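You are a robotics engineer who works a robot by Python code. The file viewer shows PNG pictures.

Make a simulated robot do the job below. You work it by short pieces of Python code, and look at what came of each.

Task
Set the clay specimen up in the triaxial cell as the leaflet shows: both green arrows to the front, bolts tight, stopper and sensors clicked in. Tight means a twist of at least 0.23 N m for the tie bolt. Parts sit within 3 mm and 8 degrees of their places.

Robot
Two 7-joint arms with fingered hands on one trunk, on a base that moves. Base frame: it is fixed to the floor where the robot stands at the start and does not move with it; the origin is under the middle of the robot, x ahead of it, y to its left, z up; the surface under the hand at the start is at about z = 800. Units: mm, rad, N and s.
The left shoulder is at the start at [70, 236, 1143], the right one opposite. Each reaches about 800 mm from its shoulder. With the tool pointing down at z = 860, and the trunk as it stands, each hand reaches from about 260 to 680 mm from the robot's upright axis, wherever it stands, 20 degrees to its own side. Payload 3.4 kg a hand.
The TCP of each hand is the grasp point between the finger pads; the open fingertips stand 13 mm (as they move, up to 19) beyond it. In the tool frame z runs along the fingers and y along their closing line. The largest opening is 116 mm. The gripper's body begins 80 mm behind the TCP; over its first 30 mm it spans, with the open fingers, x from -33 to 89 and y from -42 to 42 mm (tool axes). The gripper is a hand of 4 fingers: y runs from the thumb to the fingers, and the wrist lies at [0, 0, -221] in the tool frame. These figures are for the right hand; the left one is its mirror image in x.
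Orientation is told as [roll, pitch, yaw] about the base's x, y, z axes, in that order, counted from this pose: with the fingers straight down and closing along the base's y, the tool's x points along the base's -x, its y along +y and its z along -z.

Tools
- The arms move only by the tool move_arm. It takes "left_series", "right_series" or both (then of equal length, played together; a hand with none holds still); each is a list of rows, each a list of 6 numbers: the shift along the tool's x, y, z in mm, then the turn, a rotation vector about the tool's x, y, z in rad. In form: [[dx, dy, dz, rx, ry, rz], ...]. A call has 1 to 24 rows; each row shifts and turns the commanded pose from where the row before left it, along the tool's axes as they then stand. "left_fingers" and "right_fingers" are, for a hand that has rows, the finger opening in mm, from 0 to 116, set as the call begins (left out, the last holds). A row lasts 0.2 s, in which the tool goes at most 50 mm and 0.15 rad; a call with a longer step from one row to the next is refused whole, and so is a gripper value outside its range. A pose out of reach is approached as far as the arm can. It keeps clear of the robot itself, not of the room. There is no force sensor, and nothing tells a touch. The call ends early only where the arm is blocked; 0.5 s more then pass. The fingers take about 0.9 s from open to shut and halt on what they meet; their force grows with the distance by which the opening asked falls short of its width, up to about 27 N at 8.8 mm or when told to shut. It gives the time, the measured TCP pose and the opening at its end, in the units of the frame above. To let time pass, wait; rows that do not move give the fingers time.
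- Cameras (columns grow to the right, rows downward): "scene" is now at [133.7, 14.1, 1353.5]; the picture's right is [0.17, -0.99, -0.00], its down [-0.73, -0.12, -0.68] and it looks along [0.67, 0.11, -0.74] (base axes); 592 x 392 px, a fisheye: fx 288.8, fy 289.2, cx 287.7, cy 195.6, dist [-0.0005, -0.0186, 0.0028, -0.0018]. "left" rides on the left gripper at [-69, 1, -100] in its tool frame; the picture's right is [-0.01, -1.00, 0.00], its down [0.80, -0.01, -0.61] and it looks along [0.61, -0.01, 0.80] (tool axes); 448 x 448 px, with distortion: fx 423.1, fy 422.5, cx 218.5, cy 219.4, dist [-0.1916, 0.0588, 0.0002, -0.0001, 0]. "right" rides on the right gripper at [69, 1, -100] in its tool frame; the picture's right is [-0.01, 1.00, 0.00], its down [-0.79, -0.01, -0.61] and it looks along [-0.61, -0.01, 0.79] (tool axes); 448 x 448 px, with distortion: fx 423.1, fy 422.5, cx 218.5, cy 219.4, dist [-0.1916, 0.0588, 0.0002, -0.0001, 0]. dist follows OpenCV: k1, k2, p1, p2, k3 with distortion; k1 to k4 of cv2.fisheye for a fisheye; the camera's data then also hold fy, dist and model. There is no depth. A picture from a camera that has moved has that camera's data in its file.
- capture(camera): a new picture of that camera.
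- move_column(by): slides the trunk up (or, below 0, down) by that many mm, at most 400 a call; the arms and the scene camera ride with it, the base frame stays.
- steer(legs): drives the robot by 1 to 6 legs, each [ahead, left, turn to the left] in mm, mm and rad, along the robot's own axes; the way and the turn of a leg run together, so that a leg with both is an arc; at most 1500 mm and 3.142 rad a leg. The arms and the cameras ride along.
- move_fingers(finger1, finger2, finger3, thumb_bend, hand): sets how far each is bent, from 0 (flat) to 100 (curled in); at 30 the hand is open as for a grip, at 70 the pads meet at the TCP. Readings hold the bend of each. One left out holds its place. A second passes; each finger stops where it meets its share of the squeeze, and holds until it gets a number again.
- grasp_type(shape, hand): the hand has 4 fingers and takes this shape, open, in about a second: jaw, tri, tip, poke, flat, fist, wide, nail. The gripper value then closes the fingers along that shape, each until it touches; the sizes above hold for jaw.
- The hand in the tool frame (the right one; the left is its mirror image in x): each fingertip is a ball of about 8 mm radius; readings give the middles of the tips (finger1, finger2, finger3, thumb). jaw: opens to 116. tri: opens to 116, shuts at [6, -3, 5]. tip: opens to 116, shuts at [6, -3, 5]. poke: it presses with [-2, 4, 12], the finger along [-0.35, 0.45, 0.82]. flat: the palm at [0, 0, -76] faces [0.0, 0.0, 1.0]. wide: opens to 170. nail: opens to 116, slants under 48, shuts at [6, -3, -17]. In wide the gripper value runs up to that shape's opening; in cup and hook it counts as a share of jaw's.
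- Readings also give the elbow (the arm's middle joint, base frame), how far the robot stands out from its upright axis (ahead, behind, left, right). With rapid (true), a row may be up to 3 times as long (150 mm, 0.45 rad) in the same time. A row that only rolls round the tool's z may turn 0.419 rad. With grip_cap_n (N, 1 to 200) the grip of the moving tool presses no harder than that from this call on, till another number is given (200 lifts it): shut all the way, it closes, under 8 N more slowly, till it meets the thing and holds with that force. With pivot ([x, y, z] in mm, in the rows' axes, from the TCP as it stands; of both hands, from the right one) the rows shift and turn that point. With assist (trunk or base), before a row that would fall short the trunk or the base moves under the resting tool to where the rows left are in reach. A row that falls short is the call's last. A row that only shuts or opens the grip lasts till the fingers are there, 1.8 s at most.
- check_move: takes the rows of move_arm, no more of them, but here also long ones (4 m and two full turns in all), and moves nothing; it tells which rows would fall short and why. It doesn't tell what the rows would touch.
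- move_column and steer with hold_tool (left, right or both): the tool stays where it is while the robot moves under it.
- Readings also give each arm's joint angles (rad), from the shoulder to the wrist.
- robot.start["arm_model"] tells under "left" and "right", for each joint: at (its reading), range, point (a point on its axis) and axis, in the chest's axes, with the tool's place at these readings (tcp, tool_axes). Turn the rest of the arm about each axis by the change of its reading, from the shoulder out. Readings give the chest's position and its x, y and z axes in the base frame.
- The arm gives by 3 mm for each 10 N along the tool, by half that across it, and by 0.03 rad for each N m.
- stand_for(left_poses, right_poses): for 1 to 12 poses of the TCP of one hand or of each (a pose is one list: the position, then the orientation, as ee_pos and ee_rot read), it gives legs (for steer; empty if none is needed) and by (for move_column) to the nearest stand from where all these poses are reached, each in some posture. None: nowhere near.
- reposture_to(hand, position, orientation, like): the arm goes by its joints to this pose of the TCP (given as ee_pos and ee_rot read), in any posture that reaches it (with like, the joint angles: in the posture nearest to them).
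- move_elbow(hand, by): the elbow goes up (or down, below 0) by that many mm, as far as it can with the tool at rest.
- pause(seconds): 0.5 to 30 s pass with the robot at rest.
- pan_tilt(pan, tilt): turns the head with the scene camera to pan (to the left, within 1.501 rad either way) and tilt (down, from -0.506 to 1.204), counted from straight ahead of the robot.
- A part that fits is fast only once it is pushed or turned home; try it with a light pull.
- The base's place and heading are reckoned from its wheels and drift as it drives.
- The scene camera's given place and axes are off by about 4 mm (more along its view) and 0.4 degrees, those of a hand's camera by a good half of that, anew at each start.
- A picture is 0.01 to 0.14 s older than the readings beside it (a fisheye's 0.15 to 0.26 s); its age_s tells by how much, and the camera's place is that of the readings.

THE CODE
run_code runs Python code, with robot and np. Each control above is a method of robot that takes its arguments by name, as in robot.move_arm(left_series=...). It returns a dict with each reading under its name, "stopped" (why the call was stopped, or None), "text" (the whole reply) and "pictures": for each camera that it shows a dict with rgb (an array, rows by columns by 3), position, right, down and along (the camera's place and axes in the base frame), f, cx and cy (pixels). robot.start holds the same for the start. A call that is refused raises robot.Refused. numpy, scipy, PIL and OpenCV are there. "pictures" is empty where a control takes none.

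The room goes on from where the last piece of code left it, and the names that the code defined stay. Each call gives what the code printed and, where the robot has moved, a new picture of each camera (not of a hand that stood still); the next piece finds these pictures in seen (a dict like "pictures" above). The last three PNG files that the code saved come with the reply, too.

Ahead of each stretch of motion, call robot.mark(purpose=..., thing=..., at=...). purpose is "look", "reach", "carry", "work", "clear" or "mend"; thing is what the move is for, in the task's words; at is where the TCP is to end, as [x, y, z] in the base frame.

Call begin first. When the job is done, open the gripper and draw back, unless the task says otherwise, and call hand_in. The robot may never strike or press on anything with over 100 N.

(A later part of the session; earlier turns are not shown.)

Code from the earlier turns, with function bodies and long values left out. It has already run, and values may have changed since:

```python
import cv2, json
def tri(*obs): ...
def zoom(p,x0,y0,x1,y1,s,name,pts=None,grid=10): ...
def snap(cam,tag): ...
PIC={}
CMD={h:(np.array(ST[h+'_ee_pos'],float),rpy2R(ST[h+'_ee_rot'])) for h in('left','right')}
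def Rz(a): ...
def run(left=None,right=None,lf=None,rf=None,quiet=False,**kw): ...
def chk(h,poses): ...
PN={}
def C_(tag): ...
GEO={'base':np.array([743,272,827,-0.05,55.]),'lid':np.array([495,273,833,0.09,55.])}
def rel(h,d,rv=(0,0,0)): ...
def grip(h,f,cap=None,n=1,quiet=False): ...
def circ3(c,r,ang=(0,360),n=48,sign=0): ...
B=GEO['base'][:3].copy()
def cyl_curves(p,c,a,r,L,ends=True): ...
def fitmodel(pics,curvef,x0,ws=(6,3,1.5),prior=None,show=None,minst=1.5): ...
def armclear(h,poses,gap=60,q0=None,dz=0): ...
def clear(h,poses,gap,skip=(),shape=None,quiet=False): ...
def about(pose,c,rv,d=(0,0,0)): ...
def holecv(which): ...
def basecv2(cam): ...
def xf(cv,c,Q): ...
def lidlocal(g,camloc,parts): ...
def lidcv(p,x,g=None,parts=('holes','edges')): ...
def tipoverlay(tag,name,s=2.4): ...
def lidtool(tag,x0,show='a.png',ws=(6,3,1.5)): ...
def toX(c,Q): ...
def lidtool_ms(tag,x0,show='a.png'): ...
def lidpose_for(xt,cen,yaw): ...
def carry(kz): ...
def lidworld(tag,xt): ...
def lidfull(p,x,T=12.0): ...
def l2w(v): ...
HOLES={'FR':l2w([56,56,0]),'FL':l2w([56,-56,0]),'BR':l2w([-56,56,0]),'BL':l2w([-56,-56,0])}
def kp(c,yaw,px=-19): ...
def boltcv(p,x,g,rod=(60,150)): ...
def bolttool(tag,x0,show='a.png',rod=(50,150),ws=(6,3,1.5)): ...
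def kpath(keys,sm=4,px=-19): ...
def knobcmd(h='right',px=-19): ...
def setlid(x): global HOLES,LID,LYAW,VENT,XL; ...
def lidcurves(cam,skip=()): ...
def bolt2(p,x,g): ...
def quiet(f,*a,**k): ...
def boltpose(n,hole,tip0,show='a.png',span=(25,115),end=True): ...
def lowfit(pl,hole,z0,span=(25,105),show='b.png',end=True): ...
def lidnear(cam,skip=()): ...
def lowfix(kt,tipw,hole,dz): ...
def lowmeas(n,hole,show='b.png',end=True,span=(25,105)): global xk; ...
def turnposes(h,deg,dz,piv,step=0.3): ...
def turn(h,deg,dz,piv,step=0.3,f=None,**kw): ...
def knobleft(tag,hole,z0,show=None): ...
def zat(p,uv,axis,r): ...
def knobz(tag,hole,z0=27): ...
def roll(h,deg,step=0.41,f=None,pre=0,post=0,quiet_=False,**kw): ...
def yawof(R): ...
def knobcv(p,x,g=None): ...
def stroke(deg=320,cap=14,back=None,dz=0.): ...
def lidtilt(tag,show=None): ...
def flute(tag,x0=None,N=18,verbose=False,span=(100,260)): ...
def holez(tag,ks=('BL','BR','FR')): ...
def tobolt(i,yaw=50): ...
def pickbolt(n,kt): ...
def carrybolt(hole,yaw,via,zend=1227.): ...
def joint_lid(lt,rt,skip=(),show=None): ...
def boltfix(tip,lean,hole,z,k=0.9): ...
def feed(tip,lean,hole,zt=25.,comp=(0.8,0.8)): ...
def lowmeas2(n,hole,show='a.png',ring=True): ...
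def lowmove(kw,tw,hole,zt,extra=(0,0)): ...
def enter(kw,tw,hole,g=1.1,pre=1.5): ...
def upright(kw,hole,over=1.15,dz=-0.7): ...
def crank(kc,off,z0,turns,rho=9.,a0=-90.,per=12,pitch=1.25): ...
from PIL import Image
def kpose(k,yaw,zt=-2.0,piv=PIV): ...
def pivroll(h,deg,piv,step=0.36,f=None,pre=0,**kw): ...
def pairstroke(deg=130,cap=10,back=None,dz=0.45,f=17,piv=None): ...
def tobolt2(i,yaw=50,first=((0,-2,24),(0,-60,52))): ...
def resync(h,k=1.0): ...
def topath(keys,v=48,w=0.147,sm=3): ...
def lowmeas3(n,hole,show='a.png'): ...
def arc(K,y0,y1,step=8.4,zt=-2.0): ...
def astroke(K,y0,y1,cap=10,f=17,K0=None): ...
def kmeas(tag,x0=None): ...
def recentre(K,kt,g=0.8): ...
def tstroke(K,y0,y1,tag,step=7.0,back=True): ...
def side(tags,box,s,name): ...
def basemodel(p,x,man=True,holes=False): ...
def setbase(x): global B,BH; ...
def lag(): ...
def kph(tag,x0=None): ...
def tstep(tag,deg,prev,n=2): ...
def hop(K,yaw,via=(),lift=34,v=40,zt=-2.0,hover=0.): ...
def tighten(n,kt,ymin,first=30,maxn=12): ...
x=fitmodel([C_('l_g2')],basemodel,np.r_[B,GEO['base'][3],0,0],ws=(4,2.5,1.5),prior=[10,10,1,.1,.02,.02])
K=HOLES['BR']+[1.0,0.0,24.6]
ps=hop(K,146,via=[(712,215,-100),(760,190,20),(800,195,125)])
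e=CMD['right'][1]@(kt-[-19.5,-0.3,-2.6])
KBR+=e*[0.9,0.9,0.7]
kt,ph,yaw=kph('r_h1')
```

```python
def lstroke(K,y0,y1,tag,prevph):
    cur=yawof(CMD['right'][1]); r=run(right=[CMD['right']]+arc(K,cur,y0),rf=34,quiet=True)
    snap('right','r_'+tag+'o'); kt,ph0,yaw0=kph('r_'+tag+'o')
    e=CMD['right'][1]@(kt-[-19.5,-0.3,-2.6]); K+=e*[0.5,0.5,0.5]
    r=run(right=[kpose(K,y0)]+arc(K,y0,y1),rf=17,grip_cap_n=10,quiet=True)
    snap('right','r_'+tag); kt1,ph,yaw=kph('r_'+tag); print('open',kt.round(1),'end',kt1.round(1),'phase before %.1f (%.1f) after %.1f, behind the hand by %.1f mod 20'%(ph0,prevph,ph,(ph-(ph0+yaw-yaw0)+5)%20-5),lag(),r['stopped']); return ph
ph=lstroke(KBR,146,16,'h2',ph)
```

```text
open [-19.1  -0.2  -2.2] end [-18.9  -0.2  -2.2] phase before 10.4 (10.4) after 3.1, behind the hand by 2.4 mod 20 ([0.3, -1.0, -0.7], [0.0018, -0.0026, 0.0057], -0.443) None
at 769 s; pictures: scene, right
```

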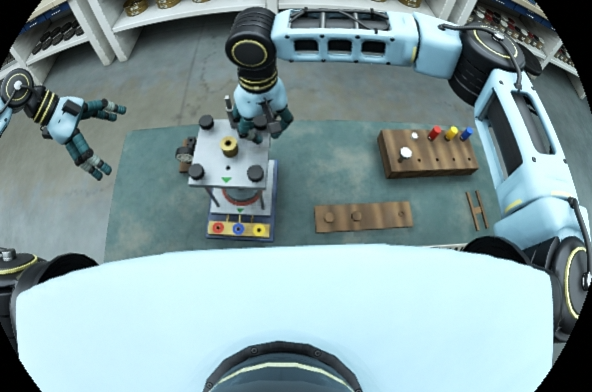

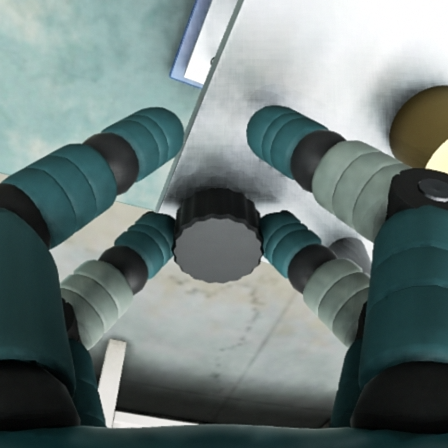

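```python
def tstep2(tag,deg,prev,shift):
    n=int(np.ceil(deg/8.2)); p,R=CMD['right']; c=p+R@np.array([-19.4,-0.3,0])
    r=run(right=[about((p,R),c,R[:,2]*np.radians(deg)*(i+1)/n,R@shift*min(1,(i+1)/2)) for i in range(n)],quiet=True)
    snap('right',tag); kt,ph,yaw=kph(tag); dh=prev[1]-yaw; dh=(dh+180)%360-180; slip=(ph-(prev[0]-dh)+2.5)%20-2.5
    return (ph,yaw),dh,slip,kt,r
def tighten(n,kt,ymin,first=16,maxn=12):
    d=kt-[-19.7,-0.3,-2.5]; d=np.where(abs(d)>0.5,d,0)
    run(right=[rel('right',d)]*(2 if d.any() else 1),rf=0,grip_cap_n=200,quiet=True)
    snap('right','r_%s_0'%n); kt,ph,yaw=kph('r_%s_0'%n); prev=(ph,yaw); l0=lag()[1][2]; print('gripped',kt.round(1),round(ph,1),lag()); deg=first; tot=0
    for i in range(1,maxn+1):
        if yawof(CMD['right'][1])-deg<ymin or yawof(CMD['right'][1])>175: print('end of stroke; knob turned',round(tot)); return False,kt
        ex=kt[0]+19.7; sh=np.r_[np.clip(ex,-1.5,1.5) if abs(ex)>0.5 else 0,0,0]
        prev,dh,slip,kt,r=tstep2('r_%s_%d'%(n,i),deg,prev,sh); L=lag(); tot+=dh-slip
        print(i,'hand %.1f knob %.1f'%(dh,dh-slip),'knob in tool',kt.round(1).tolist(),'off',L[0],'lag change %.4f'%(L[1][2]-l0),r['stopped'])
        if deg<=16 and dh-slip<4.5: print('slipping; knob turned',round(tot)); return True,kt
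        if abs(kt[0]+19.5)>2.2 or r['stopped']: print('off centre; knob turned',round(tot)); return False,kt
        deg=16
    return False,kt
r=run(right=[CMD['right']]+arc(KBR,16,146),rf=34,quiet=True); snap('right','r_h3'); kt,ph,yaw=kph('r_h3'); print(kt.round(1),ph)
ok,kt=tighten('h4',kt,15,first=48)
```

```text
[-19.1  -0.1  -2.1] 5.387873923620589
gripped [-20.3  -0.2  -2.5] 5.2 ([0.3, -0.6, -0.5], [0.0022, -0.0003, 0.0038], -2.834)
1 hand 48.2 knob 48.4 knob in tool [-20.0, -0.3, -2.5] off [-1.5, -1.5, -0.1] lag change -0.0032 None
2 hand 15.9 knob 16.4 knob in tool [-20.2, -0.2, -2.4] off [-0.5, -2.1, -0.0] lag change -0.0020 None
3 hand 15.6 knob 14.6 knob in tool [-20.0, -0.3, -2.6] off [-0.2, -0.8, -0.0] lag change 0.0053 None
4 hand 16.1 knob 11.2 knob in tool [-20.2, -0.2, -2.6] off [-1.6, -2.5, -0.4] lag change 0.0035 None
5 hand 15.6 knob 5.6 knob in tool [-22.4, -0.8, -2.8] off [-5.1, -3.0, -1.1] lag change 0.0108 None
off centre; knob turned 96
at 796 s; pictures: scene, right
```

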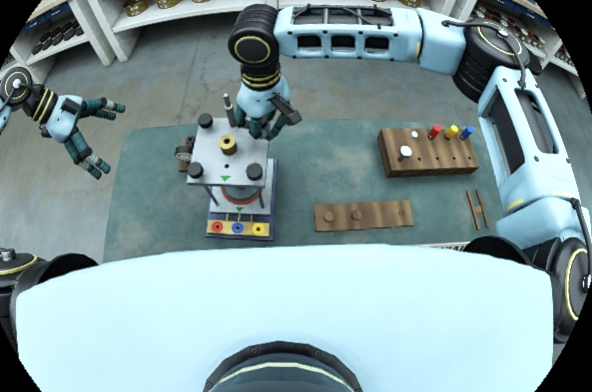

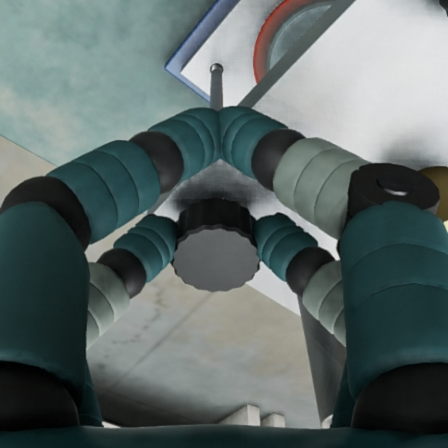

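```python
def tighten(n,kt,ymin,first=16,maxn=12,x0=-19.4,small=12):
    d=kt-[x0,-0.3,-2.5]; d=np.where(abs(d)>0.35,d,0)
    run(right=[rel('right',d)]*(2 if d.any() else 1),rf=0,grip_cap_n=200,quiet=True)
    snap('right','r_%s_0'%n); kt,ph,yaw=kph('r_%s_0'%n); prev=(ph,yaw); l0=lag()[1][2]; print('gripped',kt.round(1),round(ph,1),lag()); deg=first; tot=0
    for i in range(1,maxn+1):
        if yawof(CMD['right'][1])-deg<ymin: print('end of stroke; knob turned',round(tot)); return False,kt
        ex=kt[0]-x0; sh=np.r_[np.clip(1.3*ex,-2,2) if abs(ex)>0.3 else 0,0,0]
        prev,dh,slip,kt,r=tstep2('r_%s_%d'%(n,i),deg,prev,sh); L=lag(); tot+=dh-slip
        print(i,'hand %.1f knob %.1f'%(dh,dh-slip),'knob in tool',kt.round(1).tolist(),'off',L[0],'lag change %.4f'%(L[1][2]-l0),r['stopped'])
        if deg<=16 and dh-slip<0.27*deg: print('slipping; knob turned',round(tot)); return True,kt
        if abs(kt[0]-x0)>2.0 or r['stopped']: print('off centre; knob turned',round(tot)); return False,kt
        deg=16 if slip<2 else small
    return False,kt
grip('right',34,quiet=True); snap('right','r_h5'); kt,ph,yaw=kph('r_h5'); print(kt.round(1),ph,lag())
ok,kt=tighten('h6',kt,12,first=12)
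```

```text
[-19.3  -0.4  -2. ] 9.38293496880081 ([-0.9, -1.8, 0.4], [0.0006, -0.0008, 0.0046], -0.768)
gripped [-18.8  -0.2  -2.9] 10.0 ([-0.8, -0.6, -0.9], [-0.0019, 0.0011, 0.0006], -0.766)
1 hand 11.2 knob 2.0 knob in tool [-19.1, -0.5, -2.9] off [-0.5, 0.3, -1.7] lag change 0.0134 None
slipping; knob turned 2
at 808 s; pictures: scene, right
```

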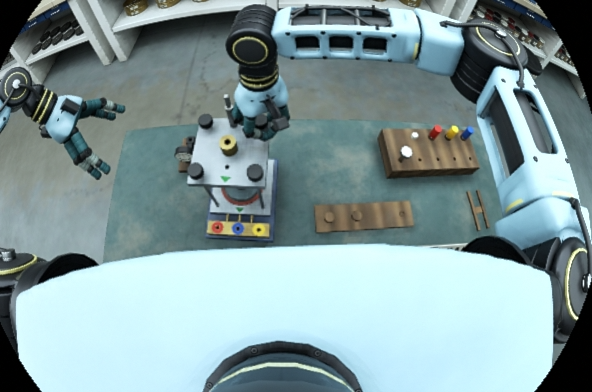

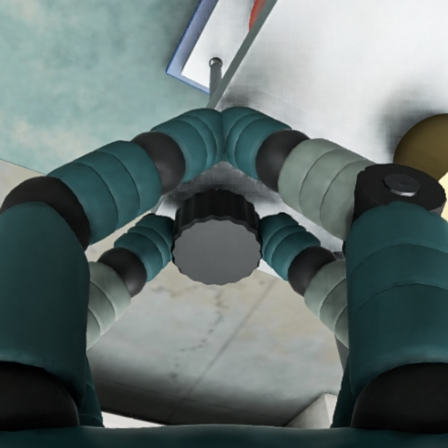

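```python
snap('left','l_h7'); PN['l_h7']=PN['l_f0b'].copy(); x=fitmodel([C_('l_h7')],basemodel,np.r_[B,GEO['base'][3],0,0],ws=(4,2.5,1.5),prior=[10,10,1,.1,.02,.02]); print('shift',x[:3]-B,'yaw',np.degrees(x[3:])); setbase(x)
K=HOLES['FL']+[1.0,0.3,24.3]
ps=hop(K,50,via=[(742,210,28),(700,290,44)]); print(len(ps),[np.round(a[0]).tolist() for a in ps])
c=clear('right',ps,44); clear('right',ps[3:-3],44); chk('right',ps); armclear('right',ps,44)
if min(v[0] for v in c.values())>2:
    robot.mark(purpose='reach',thing='tie bolt',at=[float(v) for v in ps[-1][0]])
    run(right=ps,rf=44); snap('right','r_i0'); kt,ph,yaw=kph('r_i0'); print(kt,ph,yaw)
    snap('left','l_i0')
    for k in ('FL','BL','BR'): knobz('l_i0',k,22.8)
```

```text
fit [746.843, 278.712, 826.968, -0.099, -0.0, 0.001] med 0.13 [113]
shift [ 0.1 -0.7  0.2] yaw [-5.7 -0.   0.1]
base [746.8 278.7 826.7] yaw -5.66
8 [[779.0, 210.0, 1027.0], [779.0, 210.0, 1048.0], [746.0, 212.0, 1062.0], [725.0, 242.0, 1063.0], [708.0, 275.0, 1063.0], [692.0, 309.0, 1059.0], [685.0, 326.0, 1041.0], [685.0, 326.0, 1027.0]]
clearance {'post': (10, 0), 'bush': (12, 0), 'tube': (21, 0), 'kFL': (6, 7), 'kBR': (6, 0), 'kFR': (23, 3), 'lid': (8, 0)}
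clearance {'post': (35, 1), 'bush': (16, 1), 'kFL': (25, 1), 'kBR': (30, 0), 'kFR': (23, 0), 'lid': (44, 0)}
check: every row is in reach
right fingertips at the last pose, as now bent (base frame): [[667.0, 315.0, 1024.0], [682.0, 352.0, 1024.0], [711.0, 328.0, 1024.0], [674.0, 309.0, 1025.0]]
right leaflet clearance (154, 'upper arm', 7) max ik err 0.0 end q [1.56, -0.17, -1.71, 1.53, 1.57, -1.43, -0.76] elbow [ 691.   24. 1291.]
right t 814.0 pos [ 683.4  325.2 1027. ] rpy [0.0, 0.0, 0.874] off [-1.6 -0.8 -0.5] [0.0, 0.0, 0.001] gap 44.8 
   q [1.576, -0.161, -1.712, 1.552, 1.576, -1.429, -0.738] elbow [691.6, 21.5, 1291.9] chest [362.0, 189.9, 1295.3] 
   tips [[18.9, 30.2, 4.6], [-18.6, 30.7, 4.0], [-19.5, -30.9, 3.8], [19.2, -30.1, 5.2]] [55.0, 55.0, 55.0, 55.0] 
[-18.8  -1.1  -1.9] 17.17265683507042 50.07651129443395
l_i0 knob top 22.64
l_i0 knob top 22.67
l_i0 knob top 23.33
at 814 s; pictures: scene, right
```

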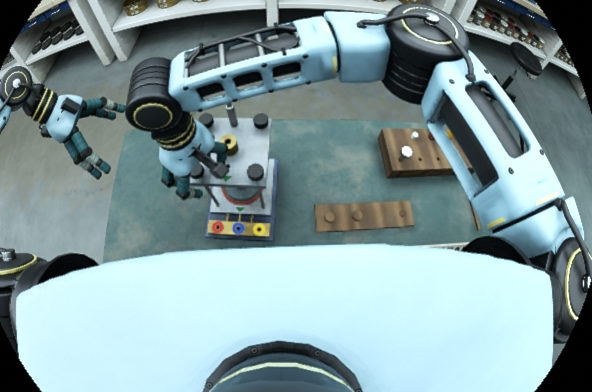

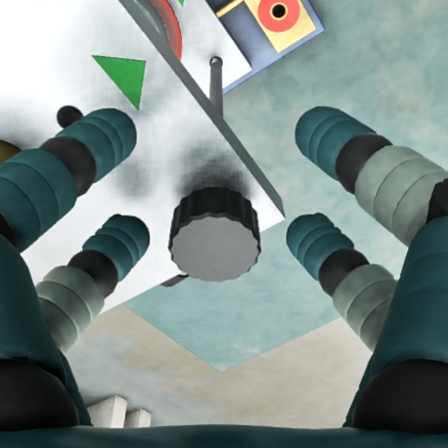

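```python
robot.mark(purpose='work',thing='tie bolt',at=[float(v) for v in CMD['right'][0]])
ok,kt=tighten('i1',kt,-150,first=16,maxn=14)
```

```text
gripped [-18.9  -0.1  -2.2] 19.1 ([-0.7, -1.8, 0.2], [0.0006, 0.0008, -0.0027], -0.74)
1 hand 15.5 knob 18.0 knob in tool [-18.9, 0.2, -2.7] off [-0.2, -1.4, 0.0] lag change 0.0083 None
2 hand 16.0 knob 12.8 knob in tool [-19.2, 0.5, -2.6] off [-0.5, -0.4, -0.1] lag change 0.0075 None
3 hand 12.0 knob 10.5 knob in tool [-19.6, 0.4, -2.2] off [0.1, 0.5, -1.4] lag change 0.0070 None
4 hand 15.9 knob 14.8 knob in tool [-19.2, 0.5, -2.5] off [-0.7, -0.9, -0.4] lag change 0.0092 None
5 hand 15.9 knob 11.5 knob in tool [-20.1, 0.5, -2.7] off [-2.6, 0.3, -0.8] lag change 0.0105 None
6 hand 11.5 knob 1.5 knob in tool [-21.7, 0.4, -2.7] off [-4.3, 0.8, -0.3] lag change 0.0189 None
slipping; knob turned 69
at 834 s; pictures: scene, right
```

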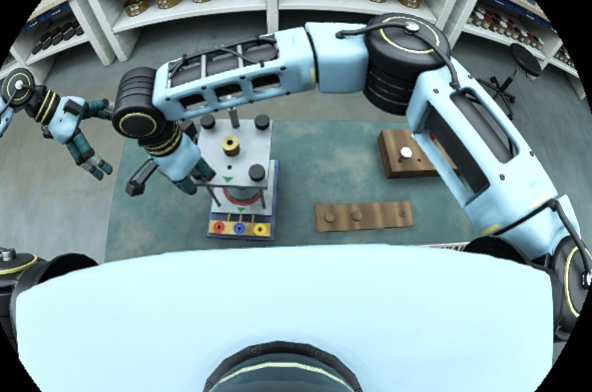

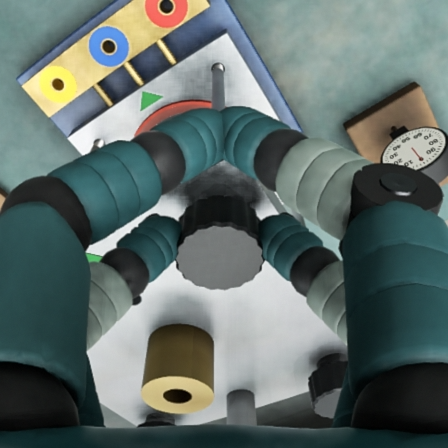

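```python
K=HOLES['BL']+[1.0,0.8,24.3]
ps=hop(K,-33,via=[(735,352,-35,-8)],lift=30); print(len(ps),[np.round(a[0]).tolist() for a in ps])
c=clear('right',ps,42); clear('right',ps[2:-2],42); chk('right',ps)
if min(v[0] for v in c.values())>2:
    robot.mark(purpose='reach',thing='tie bolt',at=[float(v) for v in ps[-1][0]])
    run(right=ps,rf=42); snap('right','r_j0'); kt,ph,yaw=kph('r_j0'); print(kt,ph,yaw)
    robot.mark(purpose='work',thing='tie bolt',at=[float(v) for v in CMD['right'][0]])
    if abs(kt[0]+19.4)<4 and abs(kt[1])<4: ok,kt=tighten('j1',kt,-150,first=12,maxn=10)
```

```text
6 [[683.0, 351.0, 1027.0], [686.0, 351.0, 1048.0], [726.0, 352.0, 1051.0], [766.0, 346.0, 1051.0], [793.0, 340.0, 1042.0], [793.0, 340.0, 1027.0]]
clearance {'post': (10, 5), 'bush': (14, 5), 'tube': (21, 5), 'kFL': (5, 0), 'kBL': (4, 5), 'lid': (8, 0)}
clearance {'post': (37, 1), 'bush': (16, 1), 'tube': (45, 0), 'kFL': (8, 0), 'kBL': (16, 1), 'lid': (32, 0)}
check: every row is in reach
right fingertips at the last pose, as now bent (base frame): [[779.0, 355.0, 1024.0], [819.0, 346.0, 1024.0], [798.0, 314.0, 1024.0], [774.0, 347.0, 1025.0]]
right t 839.0 pos [ 791.6  338.8 1027.6] rpy [0.0, -0.002, -0.571] off [-1.5 -1.3  0.1] [-0.001, -0.002, 0.005] gap 41.6 
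   q [1.515, -0.283, -1.679, 1.025, 1.571, -1.459, 0.304] elbow [682.1, 52.4, 1282.9] chest [360.6, 191.3, 1299.6] 
   tips [[18.6, 28.9, 5.6], [-18.0, 29.1, 5.5], [-19.6, -28.5, 4.9], [18.2, -29.4, 4.4]] [56.0, 55.0, 56.0, 55.0] 
[-19.3  -1.1  -2.5] 9.124266310203804 -32.715890101970004
gripped [-19.5  -0.5  -2.1] 7.7 ([-1.3, -1.0, 0.1], [0.0, 0.0, 0.003], 0.305)
1 hand 11.5 knob -1.5 knob in tool [-19.2, -0.1, -2.4] off [-1.8, 0.0, 0.3] lag change 0.0094 None
slipping; knob turned -2
at 848 s; pictures: scene, right
```

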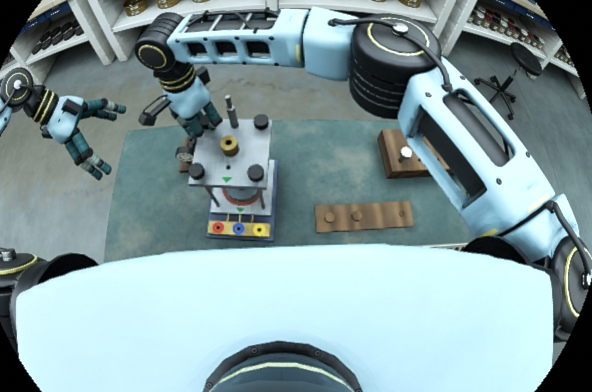

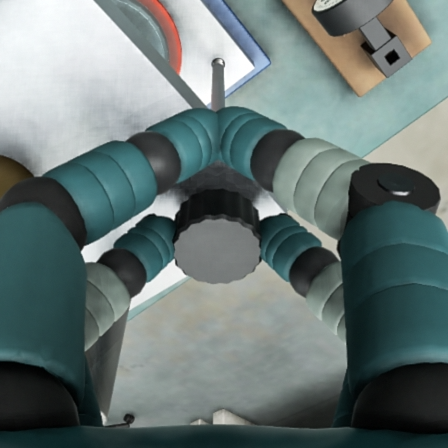

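```python
print('FR before',kph('r_g1_12'))
K=HOLES['FR']+[1.0,0.3,24.3]
ps=hop(K,10,via=[(745,325,-35),(700,265,-5)]); c=clear('right',ps,44); clear('right',ps[3:-3],44); chk('right',ps)
if min(v[0] for v in c.values())>2:
    robot.mark(purpose='reach',thing='tie bolt',at=[float(v) for v in ps[-1][0]])
    run(right=ps,rf=44); snap('right','r_k0'); kt,ph,yaw=kph('r_k0'); print(kt,ph,yaw)
    robot.mark(purpose='work',thing='tie bolt',at=[float(v) for v in CMD['right'][0]])
    if abs(kt[0]+19.4)<4 and abs(kt[1])<4: ok,kt=tighten('k1',kt,-150,first=12,maxn=10)
```

```text
FR before (array([-16.6,  -1.1,  -2.4]), np.float64(16.640649648841872), np.float64(-143.75511079832353))
clearance {'post': (19, 0), 'bush': (14, 0), 'tube': (21, 0), 'kFL': (21, 4), 'kFR': (6, 9), 'kBL': (6, 0), 'lid': (9, 0)}
clearance {'bush': (16, 0), 'kFL': (21, 1), 'kFR': (20, 3), 'kBL': (30, 0), 'lid': (44, 3)}
check: every row is in reach
right fingertips at the last pose, as now bent (base frame): [[647.0, 227.0, 1024.0], [681.0, 247.0, 1024.0], [688.0, 210.0, 1024.0], [648.0, 218.0, 1025.0]]
right t 853.5 pos [ 665.1  226.  1028.4] rpy [0.0, 0.002, 0.178] off [-1.9 -0.1  0.9] [-0.0, 0.002, 0.003] gap 44.1 
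   q [1.562, 0.197, -1.719, 1.988, 1.501, -1.435, 0.04] elbow [700.0, -77.7, 1290.3] chest [361.1, 190.7, 1299.0] 
   tips [[19.6, 30.8, 5.0], [-18.9, 29.4, 4.7], [-18.7, -30.9, 5.4], [19.2, -29.9, 3.7]] [55.0, 55.0, 55.0, 55.0] 
[-20.   -1.7  -2.3] 0.20442609940310064 10.198648753328653
gripped [-19.2  -0.   -1.5] 0.3 ([-1.1, -0.9, -0.1], [-0.0004, 0.002, 0.0035], 0.037)
1 hand 11.8 knob 1.2 knob in tool [-19.5, 0.0, -2.0] off [-1.2, -0.4, -0.6] lag change 0.0034 None
slipping; knob turned 1
at 858 s; pictures: scene, right
```

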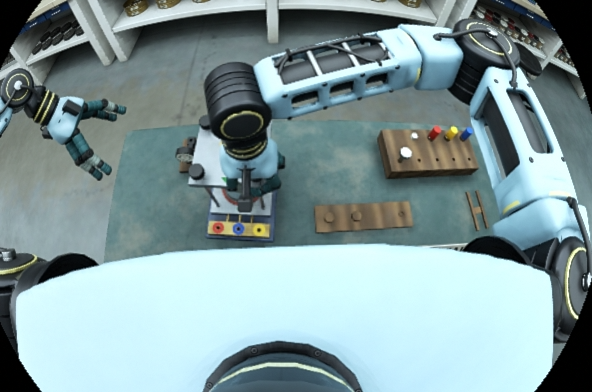

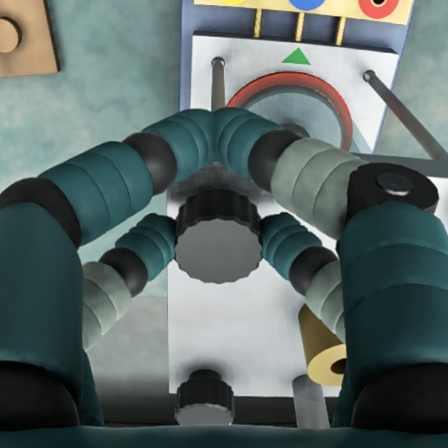

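```python
kt,ph,yaw=kph('r_k1_1'); prev,dh,slip,kt,r=tstep2('r_k1_2',12,(ph,yaw),np.zeros(3)); print('hand %.1f knob %.1f'%(dh,dh-slip),kt.round(1),lag())
for t in ('r_k0','r_k1_0','r_k1_1','r_k1_2'): s=PIC[t]['st']; print(t,s['right_ee_rot'],s['right_joint angles'])
side(['r_k1_0','r_k1_1','r_k1_2'],(140,160,300,300),3.2,'a.png')
```

```text
hand 11.6 knob 8.7 [-19.1   0.1  -1.9] ([-0.8, -0.7, -0.3], [0.0048, 0.0029, 0.0133], 0.443)
r_k0 [0.0, 0.002, 0.178] [1.562, 0.197, -1.719, 1.988, 1.501, -1.435, 0.04]
r_k1_0 [0.0, 0.002, 0.178] [1.564, 0.202, -1.717, 1.99, 1.503, -1.436, 0.037]
r_k1_1 [-0.003, -0.002, -0.028] [1.56, 0.185, -1.726, 1.977, 1.494, -1.433, 0.248]
r_k1_2 [0.004, 0.004, -0.231] [1.546, 0.178, -1.716, 1.963, 1.491, -1.436, 0.443]
at 861 s; pictures: scene, right, a.png
```

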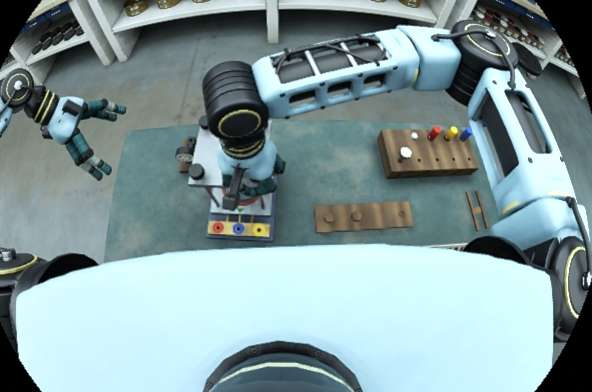

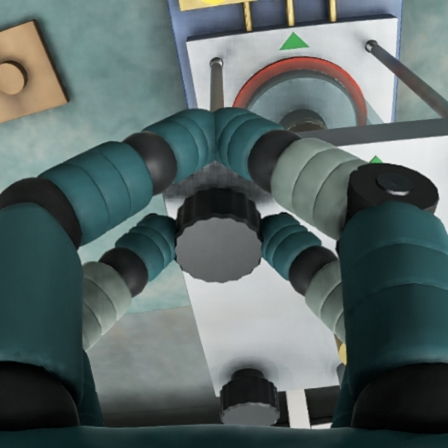

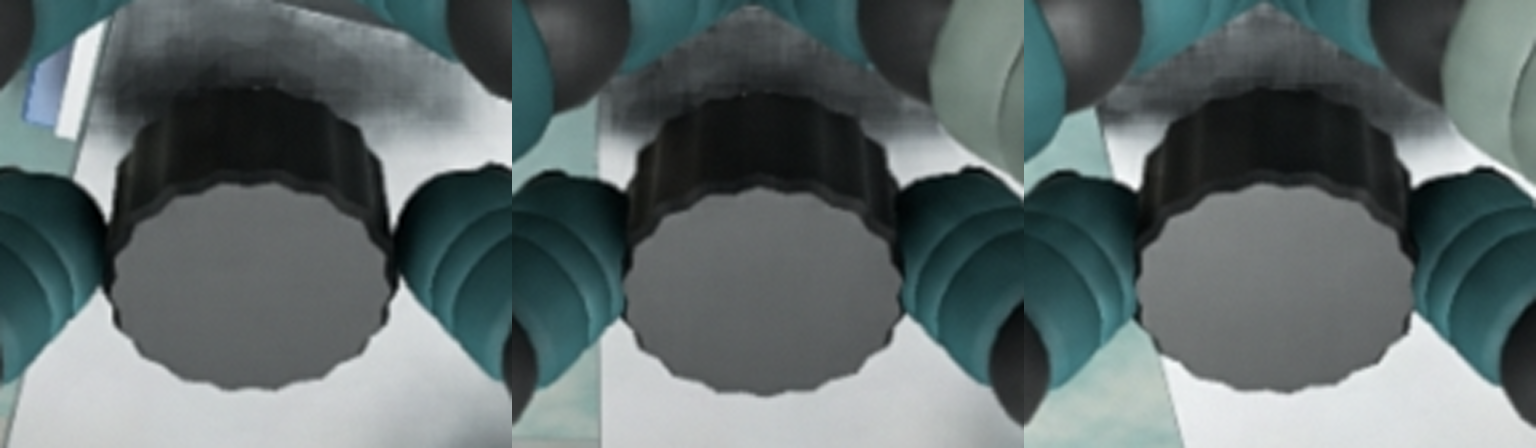

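```python
def more(n,prev,kt,ymin,maxn=8,x0=-19.3,deg=12):
    tot=0
    for i in range(1,maxn+1):
        if yawof(CMD['right'][1])-deg<ymin: print('end of stroke'); return False,kt,prev
        ex=kt[0]-x0; sh=np.r_[np.clip(1.3*ex,-2,2) if abs(ex)>0.3 else 0,0,0]
        prev,dh,slip,kt,r=tstep2('r_%s_%d'%(n,i),deg,prev,sh); L=lag(); tot+=dh-slip
        print(i,'hand %.1f knob %.1f'%(dh,dh-slip),'knob in tool',kt.round(1).tolist(),'off',L[0],'lag %.4f'%(L[1][2]),r['stopped'])
        if dh-slip<3: print('slipping; knob turned',round(tot)); return True,kt,prev
        if abs(kt[0]-x0)>2.0 or r['stopped']: print('off centre; knob turned',round(tot)); return False,kt,prev
    return False,kt,prev
ok,kt,prev=more('k2',prev,kt,-150)
side(['r_j1_0','r_j1_1','r_h6_0','r_h6_1'],(140,160,300,300),2.4,'a.png'); side(['r_f4','r_f5','r_i1_0','r_i1_6'],(140,160,300,300),2.4,'b.png')
for t in ['r_f4','r_j1_0','r_j1_1','r_h6_0','r_k1_0','r_k1_1']: print(t,PIC[t]['st']['right_finger_gap'],PIC[t]['st']['right_fingertips'],PIC[t].get('age_s'))
```

```text
1 hand 11.5 knob -1.1 knob in tool [-18.5, 0.0, -1.8] off [-1.2, -2.5, -0.4] lag 0.0218 None
slipping; knob turned -1
r_f4 6.4 [[18.7, 6.3, 4.9], [-18.4, 20.3, 4.4], [-19.5, -19.5, 4.0], [18.8, -3.6, 3.0]] 0.039
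r_j1_0 8.0 [[18.3, 5.0, 3.8], [-19.5, 19.1, 3.4], [-19.3, -20.7, 4.1], [19.1, -3.4, 4.0]] 0.043
r_j1_1 7.9 [[18.3, 5.0, 3.8], [-19.5, 19.1, 3.4], [-18.7, -19.3, 3.3], [19.1, -3.4, 4.0]] 0.028
r_h6_0 6.8 [[19.3, 5.6, 4.1], [-18.9, 18.7, 4.0], [-19.1, -18.2, 3.7], [18.6, -2.6, 2.7]] 0.024
r_k1_0 22.1 [[19.4, 18.8, 5.9], [-18.5, 21.6, 5.5], [-18.4, -22.0, 5.5], [18.4, -17.9, 4.5]] 0.029
r_k1_1 9.1 [[18.9, 4.2, 3.9], [-20.0, 19.4, 3.9], [-18.2, -19.4, 4.3], [19.5, -5.4, 3.1]] 0.053
at 865 s; pictures: scene, right, a.png, b.png
```

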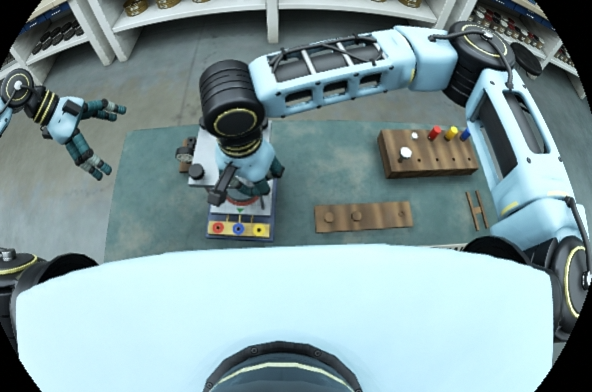

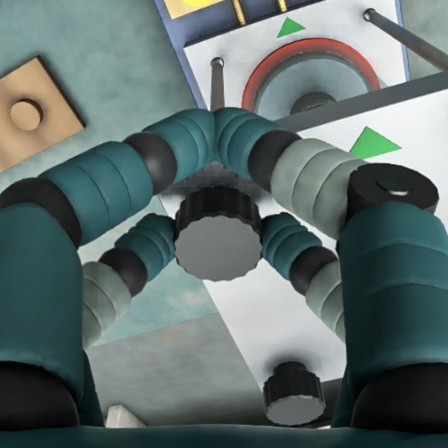

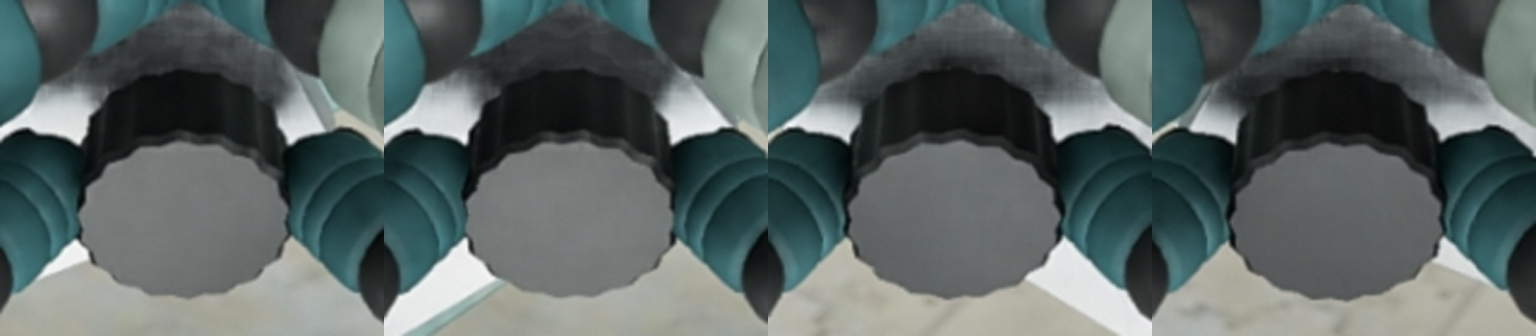

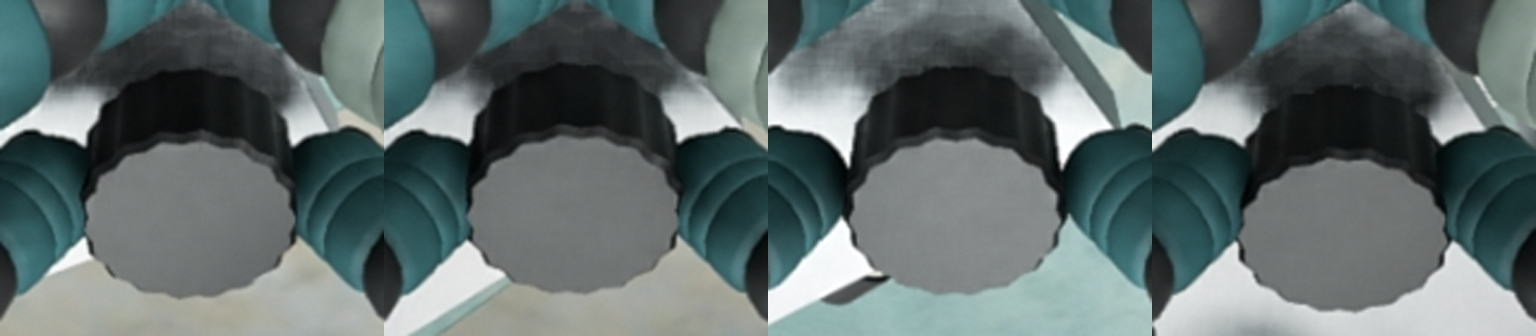

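```python
PH={'FR':kph('r_k2_1')[1],'BL':kph('r_j1_1')[1],'BR':kph('r_h6_1')[1],'FL':kph('r_i1_6',np.r_[21.5,0,2.5])[1]}; print(PH)
ims=[cv2.resize(PIC[t]['rgb'][0:300],None,fx=1.75,fy=1.75,interpolation=cv2.INTER_CUBIC) for t in ('r_b0','r_b3','r_c0','r_d0','r_e0','r_e1')]
Image.fromarray(np.vstack([np.hstack(ims[0:2]),np.hstack(ims[2:4]),np.hstack(ims[4:6])])).save('a.png')
snap('scene','s_k2'); zoom(PIC['s_k2'],365,115,495,190,10,'b.png',grid=0)
```

```text
{'FR': np.float64(11.514444233583006), 'BL': np.float64(9.177211184706401), 'BR': np.float64(7.963916119971042), 'FL': np.float64(10.03072087627391)}
at 867 s; pictures: a.png, b.png
```

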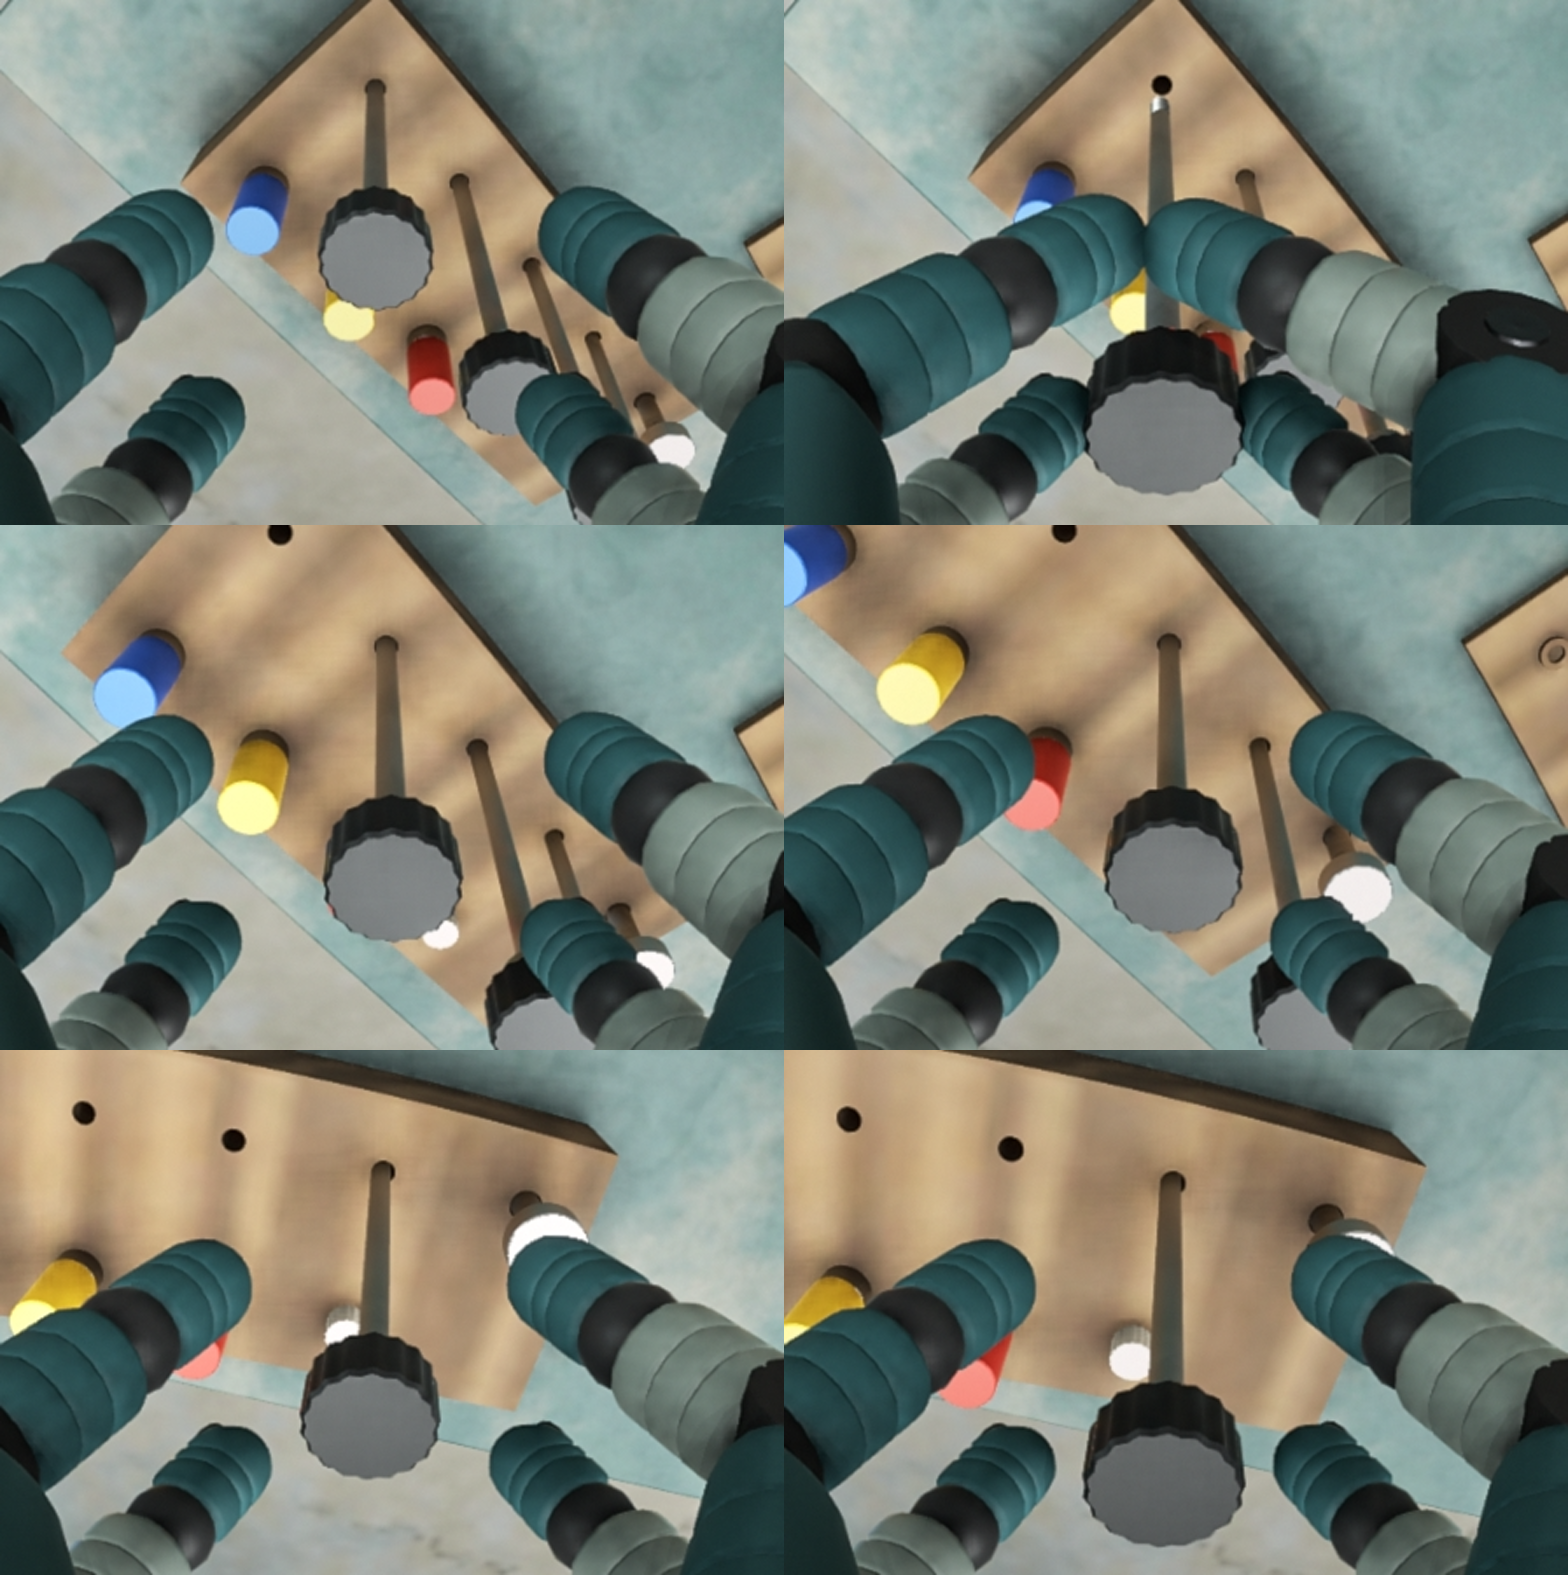

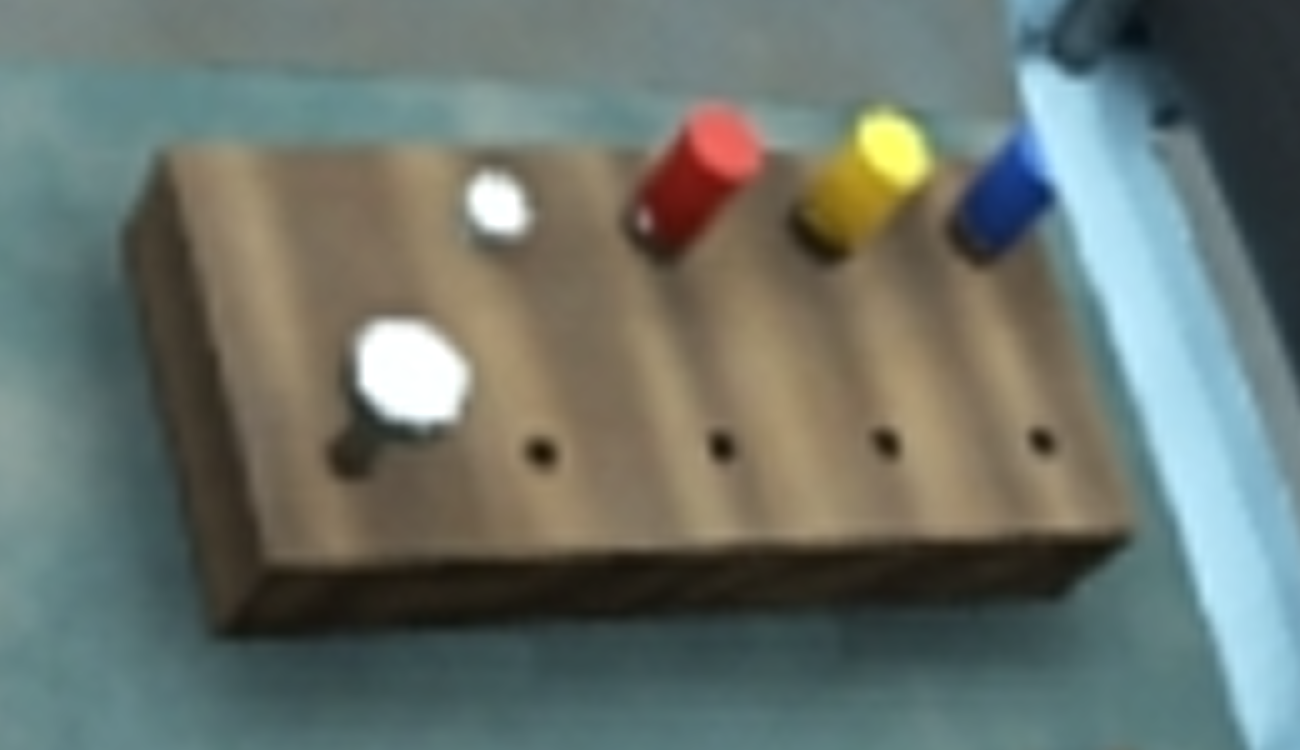

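```python
OB={'blue':[('r_b0',(144.6,131.4)),('r_c0',(71.4,97.1))],'yellow':[('r_b0',(199.4,182.3)),('r_c0',(142.3,161.1)),('r_d0',(71.4,96))],'red':[('r_b0',(246.9,226.9)),('r_d0',(141.7,159.4))],
    'piston':[('r_b0',(384.6,256.6)),('r_c0',(373.7,254.3)),('r_d0',(328,210.9)),('r_e2',(325,122))],'stopper':[('r_c0',(251.4,233.7)),('r_e1',(197.7,178.3))]}
for k,v in OB.items(): print(k,tri(*[(C_(t),np.array(u)-0.2) for t,u in v]))
zoom(PIC['r_e1'],175,140,225,205,12,'a.png',grid=0); zoom(PIC['r_e2'],285,75,365,160,10,'b.png',grid=0)
```

```text
blue (array([ 863.2, -374.5,  893.8]), [0.1, 0.1])
yellow (array([ 860.6, -314.8,  898.2]), [0.7, 1.1, 0.5])
red (array([ 860.8, -253.9,  896.5]), [0.2, 0.2])
piston (array([ 784.2, -135.9,  896. ]), [1.4, 2.7, 3.2, 1.1])
stopper (array([ 857.2, -196.8,  868.7]), [0.5, 0.5])
at 867 s; pictures: a.png, b.png
```

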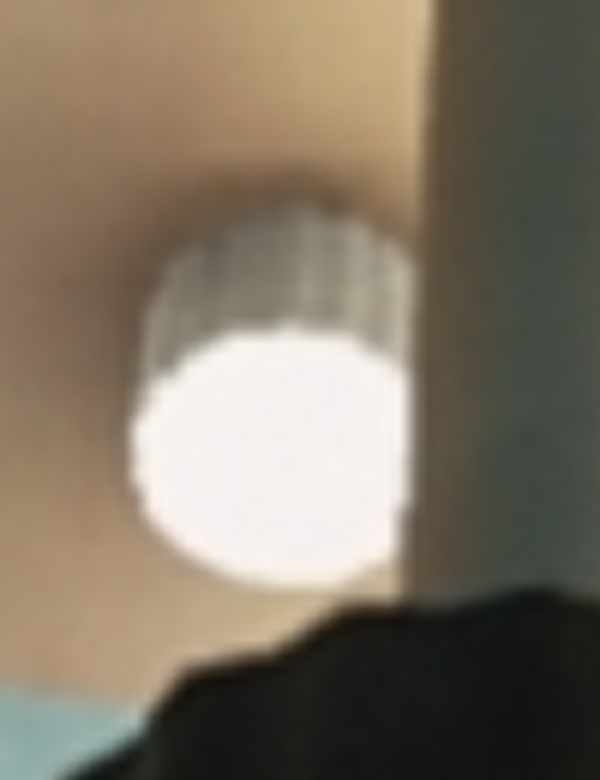

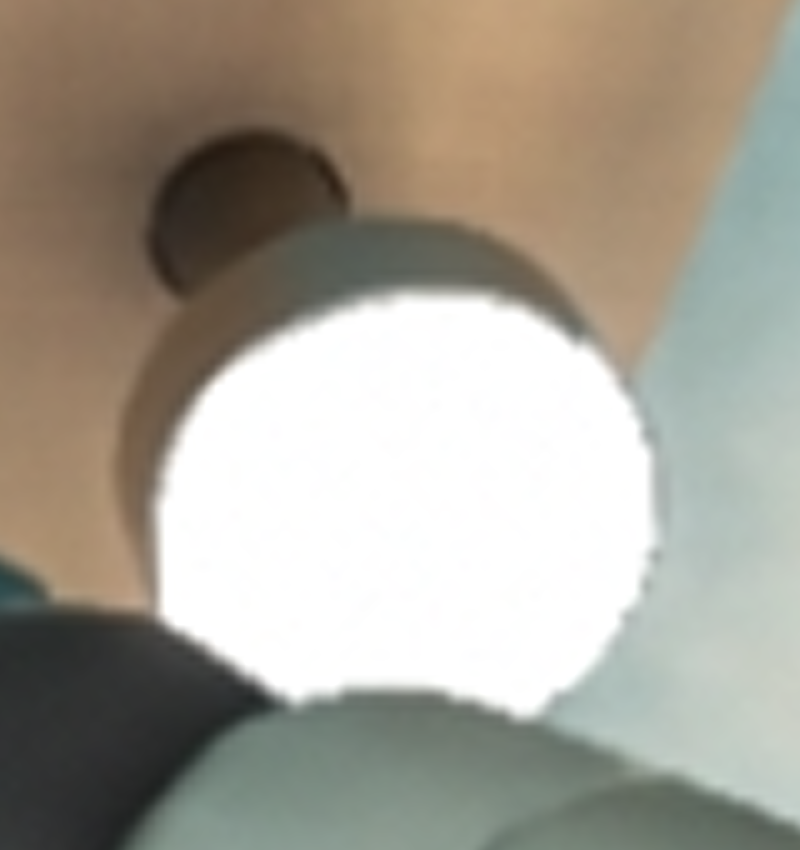

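```python
print('holes',tri((C_('r_e0'),np.array([234,1140-1050])/1.75-0.2),(C_('r_e1'),np.array([1011-784,1149-1050])/1.75-0.2),(C_('r_e2'),np.array([129.5,56.5]))), tri((C_('r_c0'),np.array([280,531-525])/1.75-0.2),(C_('r_b3'),np.array([1162-784,85])/1.75-0.2)))
def headcv(p,c,r,h,sides=True):
    c=np.array(c,float); v=p['position']-c; az=np.degrees(np.arctan2(v[1],v[0])); cv=[circ3(c,r,n=48),circ3(c-[0,0,h],r,(az-70,az+70),n=24)]
    return cv+(cyl_curves(p,c-[0,0,h/2],[0,0,1],r,h*0.8,ends=False) if sides else [])
x=fitmodel([C_('r_e1'),C_('r_c0'),C_('r_e2')],lambda p,y:headcv(p,y[:3],y[3],y[4]),np.r_[857.2,-196.8,868,8,14],ws=(3,2,1.5),prior=[3,3,3,2,4],show='a.png'); STP=x
x=fitmodel([C_('r_d0'),C_('r_e2'),C_('r_b0')],lambda p,y:headcv(p,y[:3],y[3],y[4]),np.r_[784.5,-136,896,13,9],ws=(5,3,1.5),prior=[3,3,3,2,4],show='b.png'); PIS=x
```

```text
holes (array([ 798.4, -259.2,  822.2]), [0.3, 1.6, 1.7]) (array([ 791.1, -375.4,  849.6]), [0.0, 0.0])
fit [855.874, -197.294, 870.684, 7.928, 13.771] med 0.33 [101, 63, 29]
fit [788.144, -132.912, 892.563, 14.743, 10.943] med 0.38 [78, 78, 65]
at 867 s; pictures: a.png, b.png
```

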